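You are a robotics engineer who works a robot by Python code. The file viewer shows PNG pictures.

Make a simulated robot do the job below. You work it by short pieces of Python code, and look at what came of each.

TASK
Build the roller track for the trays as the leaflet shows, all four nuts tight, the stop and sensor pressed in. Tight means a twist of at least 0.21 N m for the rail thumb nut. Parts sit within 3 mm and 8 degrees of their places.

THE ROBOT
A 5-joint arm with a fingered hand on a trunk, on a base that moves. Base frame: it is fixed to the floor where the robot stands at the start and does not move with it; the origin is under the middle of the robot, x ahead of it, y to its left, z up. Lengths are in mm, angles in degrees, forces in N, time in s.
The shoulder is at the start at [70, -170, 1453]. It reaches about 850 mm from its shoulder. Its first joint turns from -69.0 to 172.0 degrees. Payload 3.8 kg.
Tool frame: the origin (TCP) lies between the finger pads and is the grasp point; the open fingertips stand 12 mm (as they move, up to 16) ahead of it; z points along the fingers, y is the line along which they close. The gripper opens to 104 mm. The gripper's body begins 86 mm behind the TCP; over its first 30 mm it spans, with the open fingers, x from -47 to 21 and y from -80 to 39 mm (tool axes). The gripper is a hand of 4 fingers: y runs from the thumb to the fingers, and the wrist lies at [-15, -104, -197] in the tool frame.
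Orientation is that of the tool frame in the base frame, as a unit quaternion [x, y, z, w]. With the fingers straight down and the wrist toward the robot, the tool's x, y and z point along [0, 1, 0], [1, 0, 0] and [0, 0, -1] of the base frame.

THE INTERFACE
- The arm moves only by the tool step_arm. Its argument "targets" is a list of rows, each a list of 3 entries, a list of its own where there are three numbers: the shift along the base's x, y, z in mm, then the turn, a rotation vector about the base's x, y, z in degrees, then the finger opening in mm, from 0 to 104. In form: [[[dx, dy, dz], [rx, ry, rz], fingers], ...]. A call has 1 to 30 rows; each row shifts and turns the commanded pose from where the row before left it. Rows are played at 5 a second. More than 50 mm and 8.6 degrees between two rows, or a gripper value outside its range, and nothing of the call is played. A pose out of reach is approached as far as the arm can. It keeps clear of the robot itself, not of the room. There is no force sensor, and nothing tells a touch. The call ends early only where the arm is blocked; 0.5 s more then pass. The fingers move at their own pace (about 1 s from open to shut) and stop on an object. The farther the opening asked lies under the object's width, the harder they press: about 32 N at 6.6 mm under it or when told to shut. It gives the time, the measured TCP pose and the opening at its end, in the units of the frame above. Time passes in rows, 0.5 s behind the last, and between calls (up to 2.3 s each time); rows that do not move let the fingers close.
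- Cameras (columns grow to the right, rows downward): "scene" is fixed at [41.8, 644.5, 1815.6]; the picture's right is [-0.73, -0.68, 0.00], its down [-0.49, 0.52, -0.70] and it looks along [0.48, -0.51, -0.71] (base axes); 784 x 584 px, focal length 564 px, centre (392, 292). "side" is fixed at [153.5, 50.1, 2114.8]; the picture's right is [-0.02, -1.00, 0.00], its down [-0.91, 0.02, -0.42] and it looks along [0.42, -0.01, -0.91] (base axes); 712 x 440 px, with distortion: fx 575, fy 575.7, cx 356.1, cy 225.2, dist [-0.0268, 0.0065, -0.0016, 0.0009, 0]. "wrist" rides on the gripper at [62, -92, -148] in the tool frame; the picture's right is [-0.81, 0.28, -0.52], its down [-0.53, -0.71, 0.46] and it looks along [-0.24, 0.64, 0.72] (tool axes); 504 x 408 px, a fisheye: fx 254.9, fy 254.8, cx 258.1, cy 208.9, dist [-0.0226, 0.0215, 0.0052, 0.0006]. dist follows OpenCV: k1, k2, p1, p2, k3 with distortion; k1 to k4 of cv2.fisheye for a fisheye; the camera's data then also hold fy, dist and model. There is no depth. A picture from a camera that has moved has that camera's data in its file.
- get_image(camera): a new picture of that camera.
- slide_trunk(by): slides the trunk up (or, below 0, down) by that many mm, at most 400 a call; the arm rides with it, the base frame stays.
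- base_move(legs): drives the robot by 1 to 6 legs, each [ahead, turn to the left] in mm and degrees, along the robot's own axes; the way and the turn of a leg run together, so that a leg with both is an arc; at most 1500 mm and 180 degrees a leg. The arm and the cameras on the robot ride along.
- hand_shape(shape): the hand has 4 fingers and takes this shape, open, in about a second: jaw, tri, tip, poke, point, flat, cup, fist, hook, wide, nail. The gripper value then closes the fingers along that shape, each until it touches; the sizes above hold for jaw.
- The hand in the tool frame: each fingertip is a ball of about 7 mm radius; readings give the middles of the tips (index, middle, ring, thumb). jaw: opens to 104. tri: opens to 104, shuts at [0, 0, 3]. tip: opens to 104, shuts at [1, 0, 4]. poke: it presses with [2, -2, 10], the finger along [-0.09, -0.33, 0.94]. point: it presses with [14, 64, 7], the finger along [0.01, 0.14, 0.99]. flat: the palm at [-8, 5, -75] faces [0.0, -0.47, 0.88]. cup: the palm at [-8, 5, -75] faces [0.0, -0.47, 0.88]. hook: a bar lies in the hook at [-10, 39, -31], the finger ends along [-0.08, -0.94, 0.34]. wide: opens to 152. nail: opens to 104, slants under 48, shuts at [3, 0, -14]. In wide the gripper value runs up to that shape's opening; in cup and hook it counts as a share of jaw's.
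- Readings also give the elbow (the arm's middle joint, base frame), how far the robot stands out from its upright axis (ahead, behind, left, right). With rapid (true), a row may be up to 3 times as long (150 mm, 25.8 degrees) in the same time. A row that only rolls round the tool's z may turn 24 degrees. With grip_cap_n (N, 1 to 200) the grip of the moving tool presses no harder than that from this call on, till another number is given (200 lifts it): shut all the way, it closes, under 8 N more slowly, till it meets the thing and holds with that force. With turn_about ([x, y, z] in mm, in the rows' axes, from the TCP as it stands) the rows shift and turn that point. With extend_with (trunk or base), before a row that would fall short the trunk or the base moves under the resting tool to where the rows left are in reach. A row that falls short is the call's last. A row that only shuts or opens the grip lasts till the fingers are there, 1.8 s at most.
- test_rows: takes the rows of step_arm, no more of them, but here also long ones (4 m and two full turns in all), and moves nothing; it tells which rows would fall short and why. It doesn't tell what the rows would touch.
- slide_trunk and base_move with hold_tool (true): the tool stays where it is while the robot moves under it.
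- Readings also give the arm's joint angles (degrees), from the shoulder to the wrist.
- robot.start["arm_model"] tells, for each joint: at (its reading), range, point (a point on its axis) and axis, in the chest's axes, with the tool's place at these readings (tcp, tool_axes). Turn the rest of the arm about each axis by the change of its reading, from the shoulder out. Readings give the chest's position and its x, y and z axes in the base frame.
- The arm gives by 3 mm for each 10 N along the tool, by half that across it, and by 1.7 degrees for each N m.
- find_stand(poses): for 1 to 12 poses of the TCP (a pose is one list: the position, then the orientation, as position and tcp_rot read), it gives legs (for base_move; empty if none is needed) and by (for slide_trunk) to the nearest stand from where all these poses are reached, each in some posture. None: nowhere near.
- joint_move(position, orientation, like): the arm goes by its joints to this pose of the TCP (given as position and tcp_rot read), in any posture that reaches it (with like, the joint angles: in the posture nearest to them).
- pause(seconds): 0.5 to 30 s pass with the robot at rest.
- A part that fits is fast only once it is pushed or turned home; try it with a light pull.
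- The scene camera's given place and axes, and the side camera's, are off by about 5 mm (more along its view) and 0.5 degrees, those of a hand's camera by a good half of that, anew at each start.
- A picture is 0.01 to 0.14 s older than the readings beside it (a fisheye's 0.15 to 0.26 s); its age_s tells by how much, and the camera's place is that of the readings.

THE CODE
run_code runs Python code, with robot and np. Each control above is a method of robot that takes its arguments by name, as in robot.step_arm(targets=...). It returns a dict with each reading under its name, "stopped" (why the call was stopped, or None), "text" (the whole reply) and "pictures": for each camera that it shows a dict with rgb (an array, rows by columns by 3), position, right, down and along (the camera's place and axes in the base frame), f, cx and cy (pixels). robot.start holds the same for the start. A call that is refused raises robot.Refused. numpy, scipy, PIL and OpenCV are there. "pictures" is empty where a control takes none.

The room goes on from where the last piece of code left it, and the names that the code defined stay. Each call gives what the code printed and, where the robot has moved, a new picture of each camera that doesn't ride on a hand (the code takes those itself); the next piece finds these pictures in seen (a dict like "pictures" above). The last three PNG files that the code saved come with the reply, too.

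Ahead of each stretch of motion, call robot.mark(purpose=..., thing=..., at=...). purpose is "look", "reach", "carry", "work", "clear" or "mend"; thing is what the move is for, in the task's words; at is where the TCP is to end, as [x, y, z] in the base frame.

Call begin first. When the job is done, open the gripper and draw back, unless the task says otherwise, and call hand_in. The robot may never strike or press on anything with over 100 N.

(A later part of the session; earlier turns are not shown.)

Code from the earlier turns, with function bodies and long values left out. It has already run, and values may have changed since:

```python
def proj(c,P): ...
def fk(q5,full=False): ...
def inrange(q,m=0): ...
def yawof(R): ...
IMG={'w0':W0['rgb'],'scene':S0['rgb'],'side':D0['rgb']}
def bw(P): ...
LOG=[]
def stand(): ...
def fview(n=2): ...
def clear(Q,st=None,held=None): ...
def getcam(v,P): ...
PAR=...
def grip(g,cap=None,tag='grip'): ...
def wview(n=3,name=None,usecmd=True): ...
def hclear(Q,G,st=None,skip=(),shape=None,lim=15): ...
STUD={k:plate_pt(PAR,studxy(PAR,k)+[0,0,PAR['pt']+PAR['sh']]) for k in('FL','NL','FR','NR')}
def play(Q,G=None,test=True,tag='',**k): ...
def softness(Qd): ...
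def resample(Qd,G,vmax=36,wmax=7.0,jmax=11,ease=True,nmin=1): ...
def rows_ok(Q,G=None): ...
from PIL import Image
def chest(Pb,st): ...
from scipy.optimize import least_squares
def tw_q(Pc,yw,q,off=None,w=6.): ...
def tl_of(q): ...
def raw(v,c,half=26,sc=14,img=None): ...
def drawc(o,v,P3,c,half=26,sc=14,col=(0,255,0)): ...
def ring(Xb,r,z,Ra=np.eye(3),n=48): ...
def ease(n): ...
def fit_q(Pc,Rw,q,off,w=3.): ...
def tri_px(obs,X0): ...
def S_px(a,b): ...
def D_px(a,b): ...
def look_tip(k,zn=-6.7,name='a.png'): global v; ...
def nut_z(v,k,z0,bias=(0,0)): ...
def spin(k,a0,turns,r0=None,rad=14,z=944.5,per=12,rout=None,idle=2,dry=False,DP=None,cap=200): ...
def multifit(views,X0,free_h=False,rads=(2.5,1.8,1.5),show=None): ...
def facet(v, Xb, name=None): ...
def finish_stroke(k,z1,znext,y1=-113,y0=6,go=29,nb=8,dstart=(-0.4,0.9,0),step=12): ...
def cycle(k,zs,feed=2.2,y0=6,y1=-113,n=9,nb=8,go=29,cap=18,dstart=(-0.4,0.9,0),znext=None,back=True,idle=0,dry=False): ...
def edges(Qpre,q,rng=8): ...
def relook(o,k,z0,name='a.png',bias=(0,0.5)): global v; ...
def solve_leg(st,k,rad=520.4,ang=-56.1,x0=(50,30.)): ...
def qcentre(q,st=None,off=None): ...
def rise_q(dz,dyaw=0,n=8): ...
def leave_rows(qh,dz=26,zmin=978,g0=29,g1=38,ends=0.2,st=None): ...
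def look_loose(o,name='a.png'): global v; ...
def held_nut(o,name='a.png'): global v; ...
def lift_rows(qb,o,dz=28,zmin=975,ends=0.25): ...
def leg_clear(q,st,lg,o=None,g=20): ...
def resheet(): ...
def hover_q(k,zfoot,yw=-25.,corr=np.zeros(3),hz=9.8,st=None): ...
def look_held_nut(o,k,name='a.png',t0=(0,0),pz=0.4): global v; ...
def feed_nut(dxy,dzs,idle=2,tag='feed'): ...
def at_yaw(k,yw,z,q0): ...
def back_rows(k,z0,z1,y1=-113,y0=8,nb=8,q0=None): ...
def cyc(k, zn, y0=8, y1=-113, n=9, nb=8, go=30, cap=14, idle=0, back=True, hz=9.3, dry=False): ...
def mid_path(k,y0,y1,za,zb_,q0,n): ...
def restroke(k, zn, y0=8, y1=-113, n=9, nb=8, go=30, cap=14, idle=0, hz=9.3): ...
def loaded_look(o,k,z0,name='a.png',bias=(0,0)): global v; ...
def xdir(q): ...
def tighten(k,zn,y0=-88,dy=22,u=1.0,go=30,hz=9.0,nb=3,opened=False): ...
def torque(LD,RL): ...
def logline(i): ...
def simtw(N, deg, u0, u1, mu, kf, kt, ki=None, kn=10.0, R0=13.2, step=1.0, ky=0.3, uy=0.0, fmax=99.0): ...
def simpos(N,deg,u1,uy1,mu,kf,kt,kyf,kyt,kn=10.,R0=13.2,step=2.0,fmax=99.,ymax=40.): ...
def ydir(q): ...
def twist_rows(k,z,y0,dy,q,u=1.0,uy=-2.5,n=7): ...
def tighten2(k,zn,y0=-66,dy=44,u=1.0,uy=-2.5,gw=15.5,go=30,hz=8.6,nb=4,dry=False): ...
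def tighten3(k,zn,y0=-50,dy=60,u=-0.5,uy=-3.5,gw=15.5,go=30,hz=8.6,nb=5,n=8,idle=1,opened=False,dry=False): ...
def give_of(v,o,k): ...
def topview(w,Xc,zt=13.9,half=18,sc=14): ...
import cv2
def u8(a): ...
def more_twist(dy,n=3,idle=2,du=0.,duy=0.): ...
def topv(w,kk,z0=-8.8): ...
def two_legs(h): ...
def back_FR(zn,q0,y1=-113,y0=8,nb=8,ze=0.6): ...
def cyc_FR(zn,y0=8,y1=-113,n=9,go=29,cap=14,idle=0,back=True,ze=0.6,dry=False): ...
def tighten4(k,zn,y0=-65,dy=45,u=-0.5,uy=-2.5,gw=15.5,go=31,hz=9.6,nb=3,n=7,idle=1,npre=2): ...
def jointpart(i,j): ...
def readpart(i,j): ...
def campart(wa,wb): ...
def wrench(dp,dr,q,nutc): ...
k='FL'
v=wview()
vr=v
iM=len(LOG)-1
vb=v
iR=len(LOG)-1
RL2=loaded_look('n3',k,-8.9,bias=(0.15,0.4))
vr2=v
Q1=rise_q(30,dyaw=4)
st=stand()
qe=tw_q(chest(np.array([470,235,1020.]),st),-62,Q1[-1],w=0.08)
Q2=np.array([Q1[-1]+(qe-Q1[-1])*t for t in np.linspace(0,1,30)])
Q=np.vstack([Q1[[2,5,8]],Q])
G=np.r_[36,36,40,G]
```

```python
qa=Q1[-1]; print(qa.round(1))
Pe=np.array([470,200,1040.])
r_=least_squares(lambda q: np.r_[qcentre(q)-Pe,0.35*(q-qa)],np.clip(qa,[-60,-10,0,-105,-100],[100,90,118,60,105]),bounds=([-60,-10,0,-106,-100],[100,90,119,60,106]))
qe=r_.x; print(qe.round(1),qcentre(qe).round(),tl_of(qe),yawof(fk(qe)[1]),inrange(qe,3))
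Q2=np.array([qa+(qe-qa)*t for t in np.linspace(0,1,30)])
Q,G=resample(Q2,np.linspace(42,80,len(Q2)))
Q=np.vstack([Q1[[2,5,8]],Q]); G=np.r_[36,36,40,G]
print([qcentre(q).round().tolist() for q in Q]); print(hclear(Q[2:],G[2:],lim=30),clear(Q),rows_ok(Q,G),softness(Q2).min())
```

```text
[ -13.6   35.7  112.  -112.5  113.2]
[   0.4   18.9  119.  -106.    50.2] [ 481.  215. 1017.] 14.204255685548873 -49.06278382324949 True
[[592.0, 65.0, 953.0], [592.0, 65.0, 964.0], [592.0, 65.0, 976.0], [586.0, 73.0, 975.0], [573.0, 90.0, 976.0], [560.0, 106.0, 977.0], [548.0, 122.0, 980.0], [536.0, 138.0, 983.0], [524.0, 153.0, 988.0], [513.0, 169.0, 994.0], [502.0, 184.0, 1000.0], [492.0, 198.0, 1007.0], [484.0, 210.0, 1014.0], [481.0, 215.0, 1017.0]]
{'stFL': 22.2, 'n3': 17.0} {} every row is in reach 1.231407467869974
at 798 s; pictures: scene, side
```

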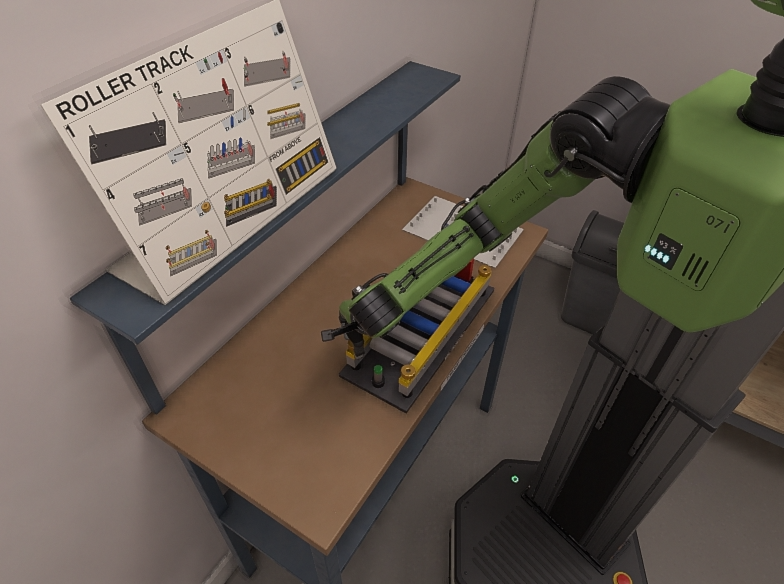

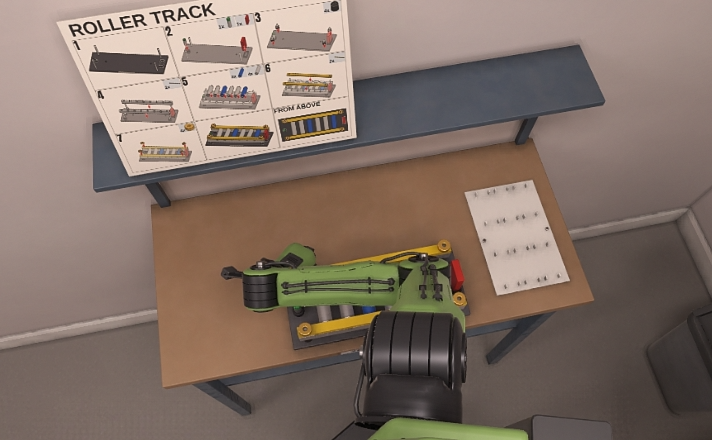

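```python
robot.mark(purpose='clear',thing='roller track',at=bw(qcentre(qe)+[0,0,3]).round(1).tolist())
play(Q,G,tag='draw back')
v=wview(); fview()
def crop(w,c,hw,hh,s):
    im=u8(np.asarray(IMG[w])); x,y=int(c[0]),int(c[1]); return cv2.resize(im[y-hh:y+hh,x-hw:x+hw],None,fx=s,fy=s,interpolation=cv2.INTER_CUBIC)
Image.fromarray(crop('scene_now',(418,325),95,95,6)).save('a.png')
Image.fromarray(crop('side_now',(375,292),110,70,6)).save('b.png')
Image.fromarray(crop('side_now',(275,128),90,40,8)).save('c.png')
```

```text
t 801.0 stand [  94.1  -88.8   72.9 1451.2] tcp [ 480.   216.5 1021.7] yaw 23.4 grip 80.5 | r-c [0.4 1.6 1.1] dq [ 0.6 -0.4  0.5 -1.1  0.5] flex -0.2
at 801 s; pictures: scene, side, a.png, b.png, c.png
```

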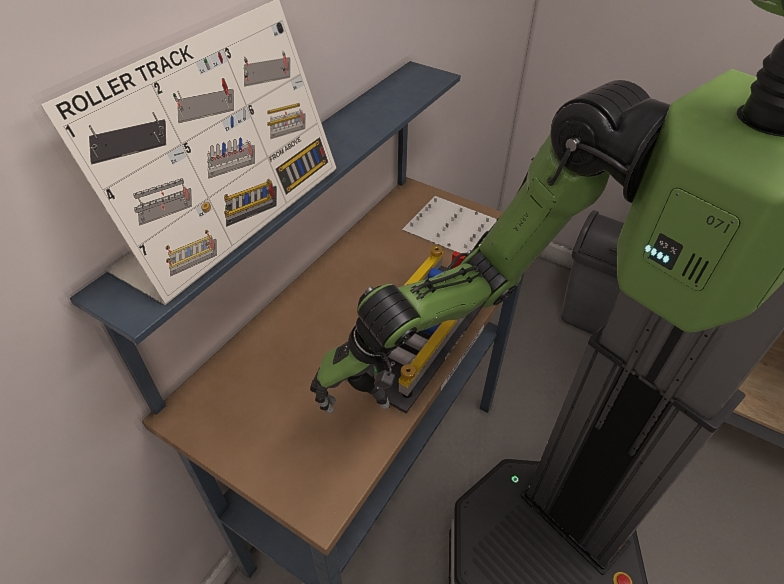

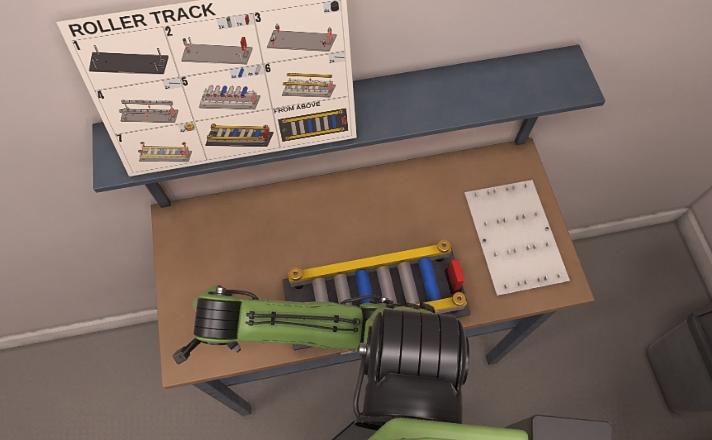

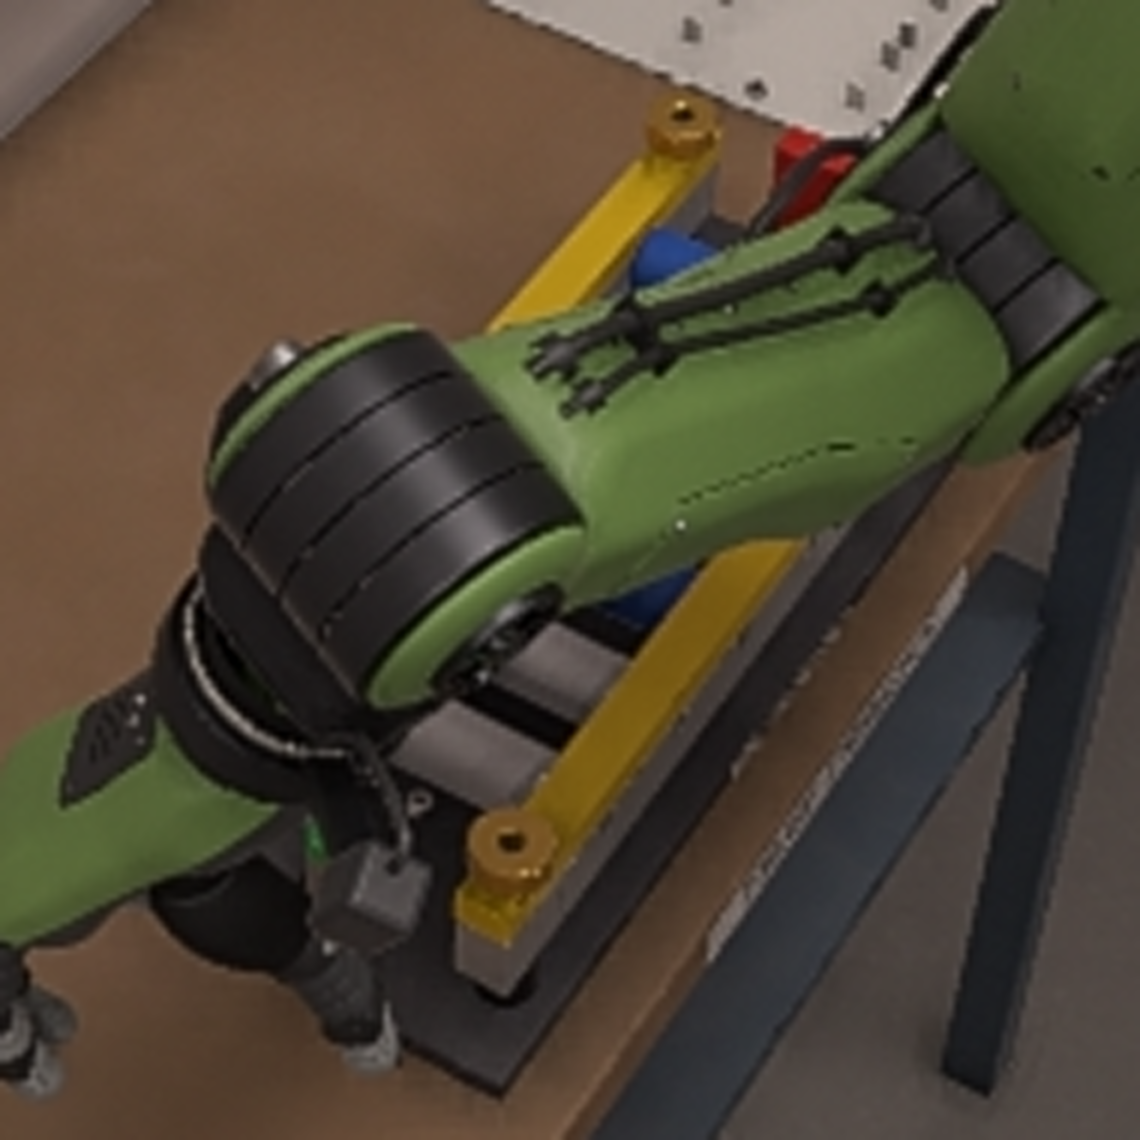

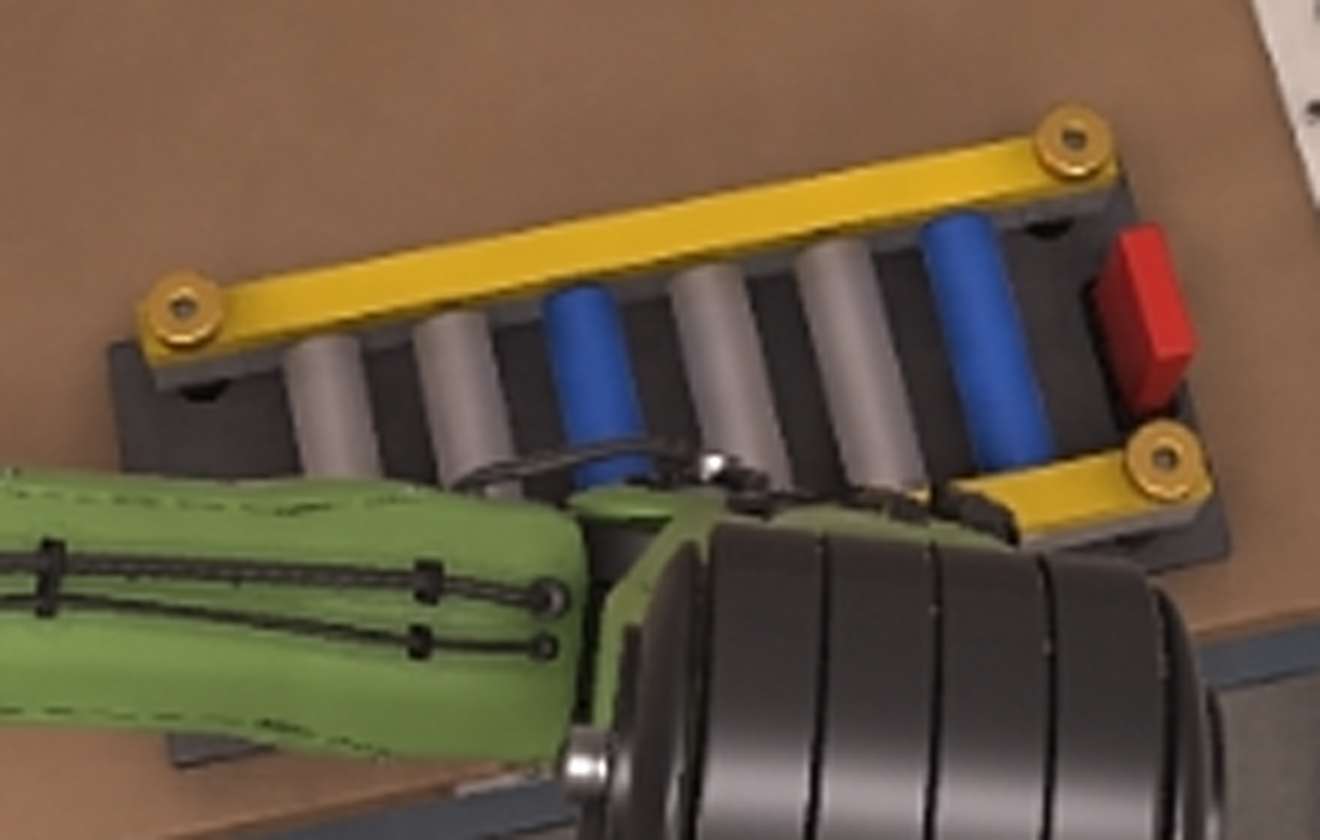

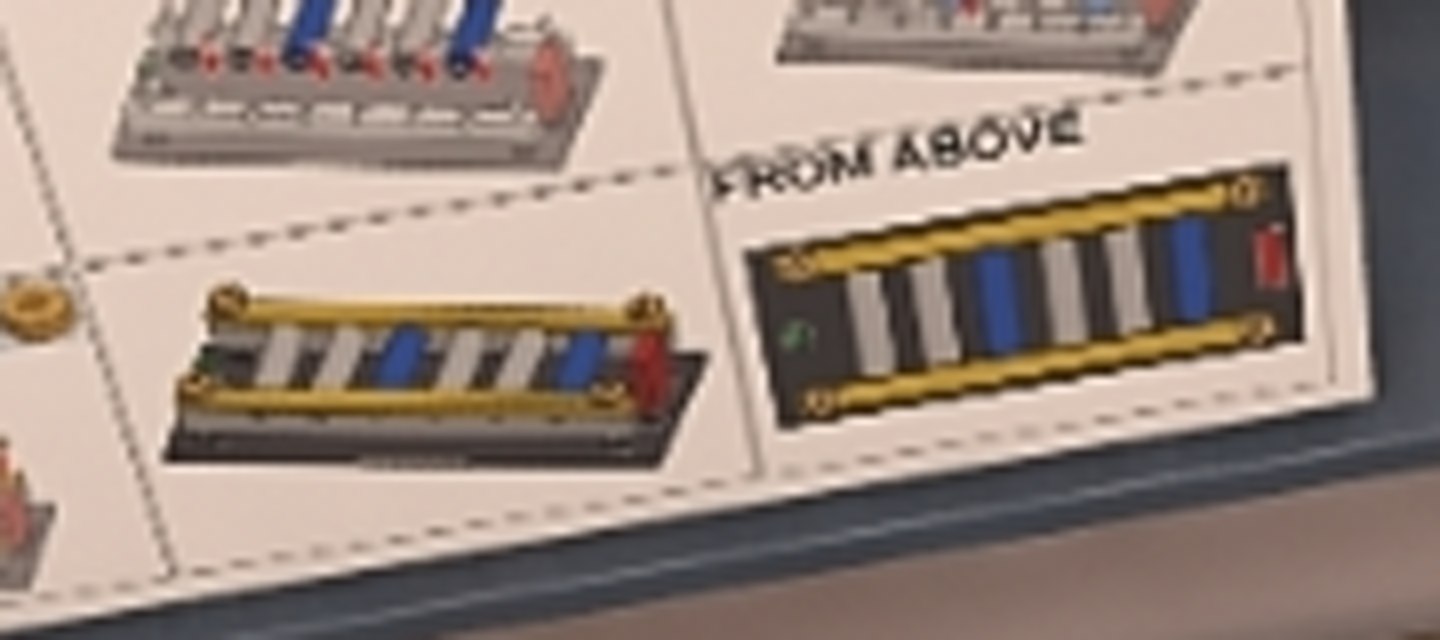

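```python
Image.fromarray(cv2.resize(u8(np.asarray(IMG[v])),None,fx=2.4,fy=2.4,interpolation=cv2.INTER_CUBIC)).save('a.png')
ims=[]
for w in ('w246','w250'):
    X=np.array([531.2,75.3,905.]); c=proj(getcam(w,PAR),X)[0].round(); o_=raw(w,c,36,7); drawc(o_,w,ring(np.array([531.2,75.3,922.]),7,0,n=16),c,36,7,col=(255,0,0)); ims.append(o_)
X=np.array([531,-280,930.]); c=proj(getcam('side_now',PAR),X)[0].round(); o_=raw('side_now',c,36,7)
drawc(o_,'side_now',np.array([[n_,s_,946.] for n_ in np.linspace(506.7,555.4,9) for s_ in (-273,-288)]),c,36,7); ims.append(o_)
Image.fromarray(np.hstack(ims)).save('b.png')
ims=[]
for w,kk in (('side_now','FL'),('side_now','FR'),('side_now','NR'),('scene_now','NL'),('scene_now','FR')):
    X=np.r_[STUD[kk][:2],944.84-8.8]; c=proj(getcam(w,PAR),X+[0,0,8])[0].round(); o_=raw(w,c,13,12); drawc(o_,w,ring(X,13.05,13.7,n=24),c,13,12); ims.append(o_)
Image.fromarray(np.hstack(ims)).save('c.png')
```

```text
at 801 s; pictures: a.png, b.png, c.png
```

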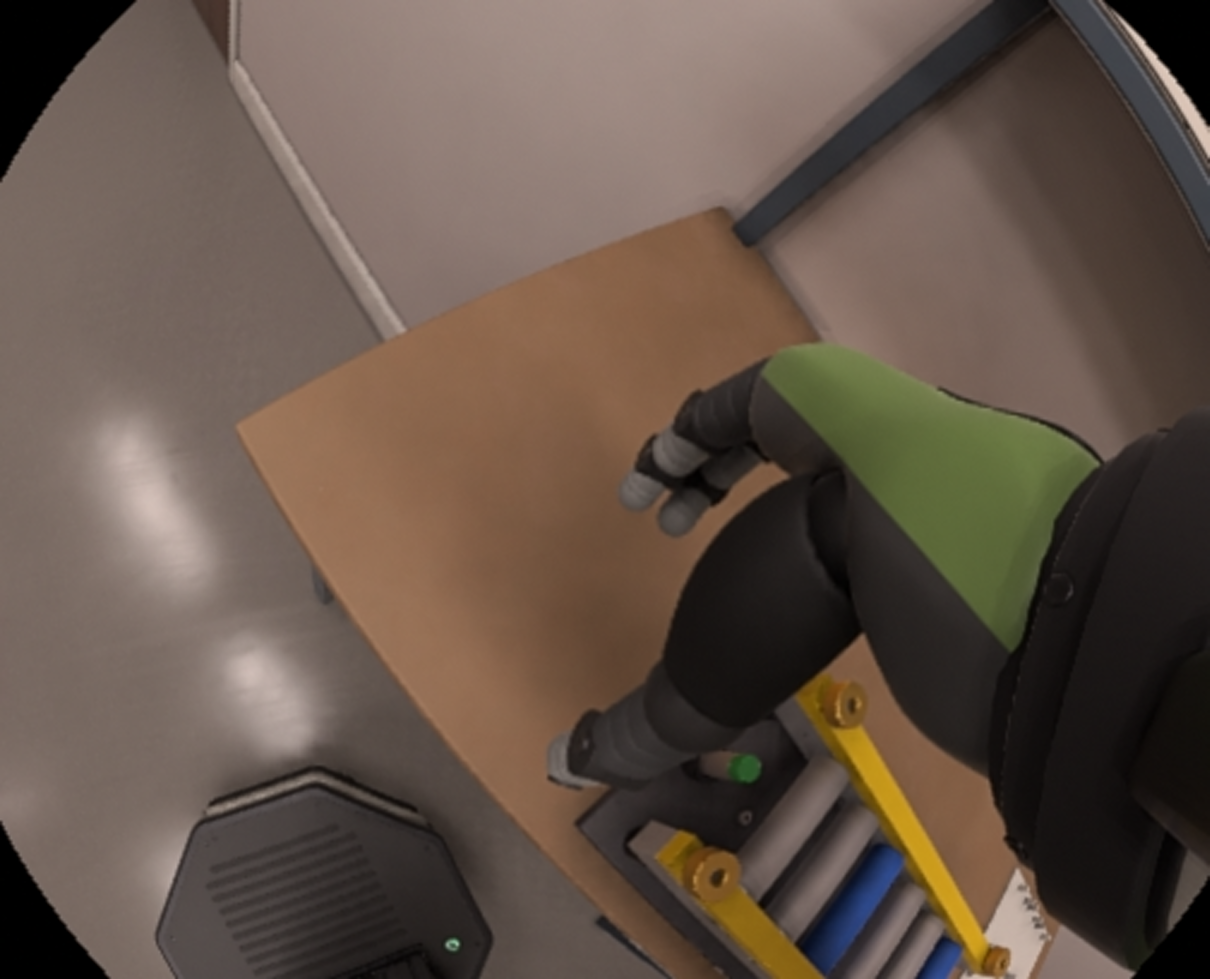

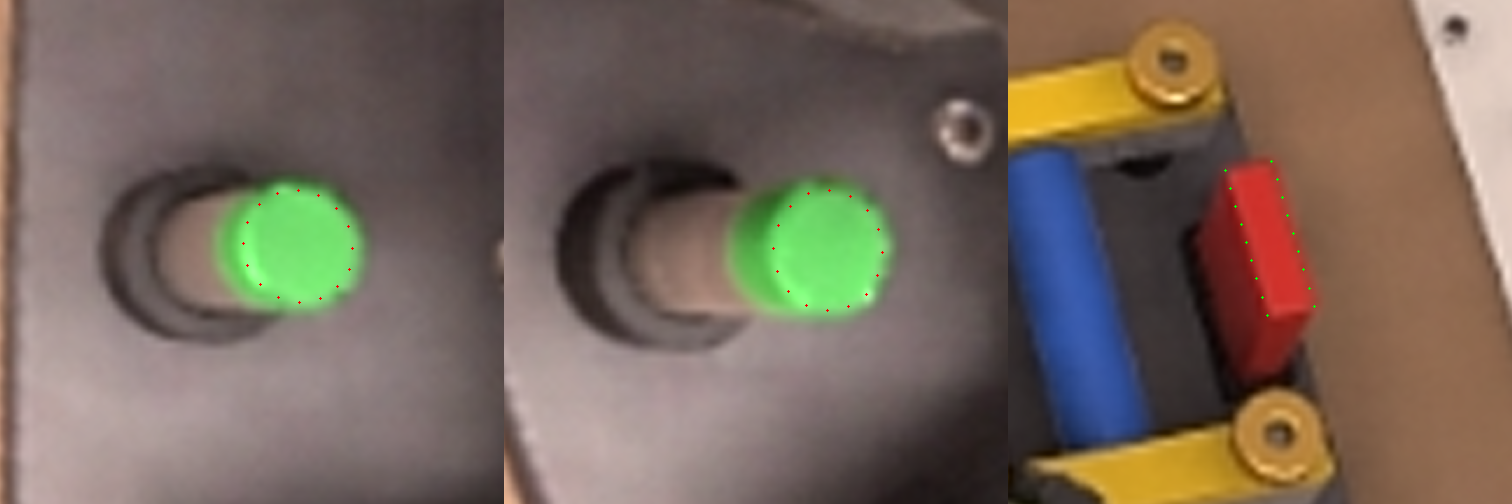

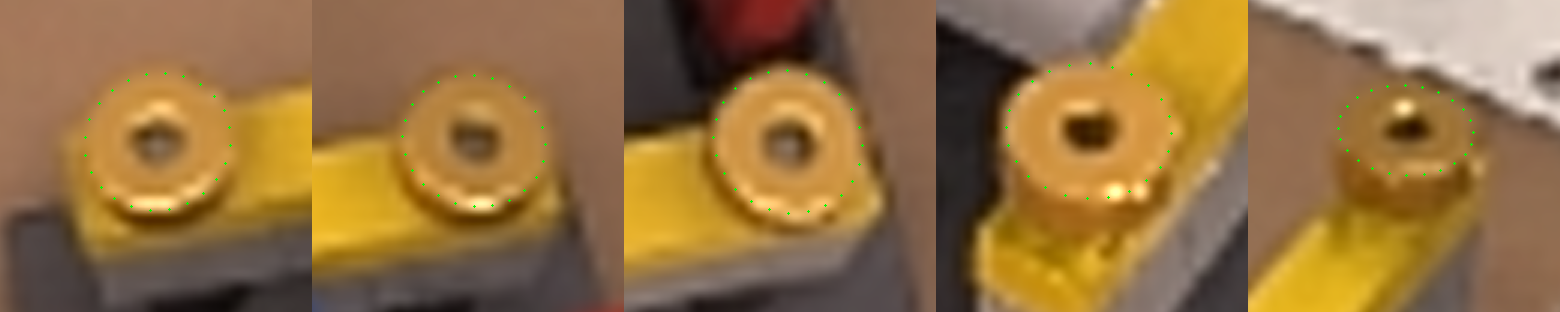

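Request:
hand_in()

```text
Handed in.
```

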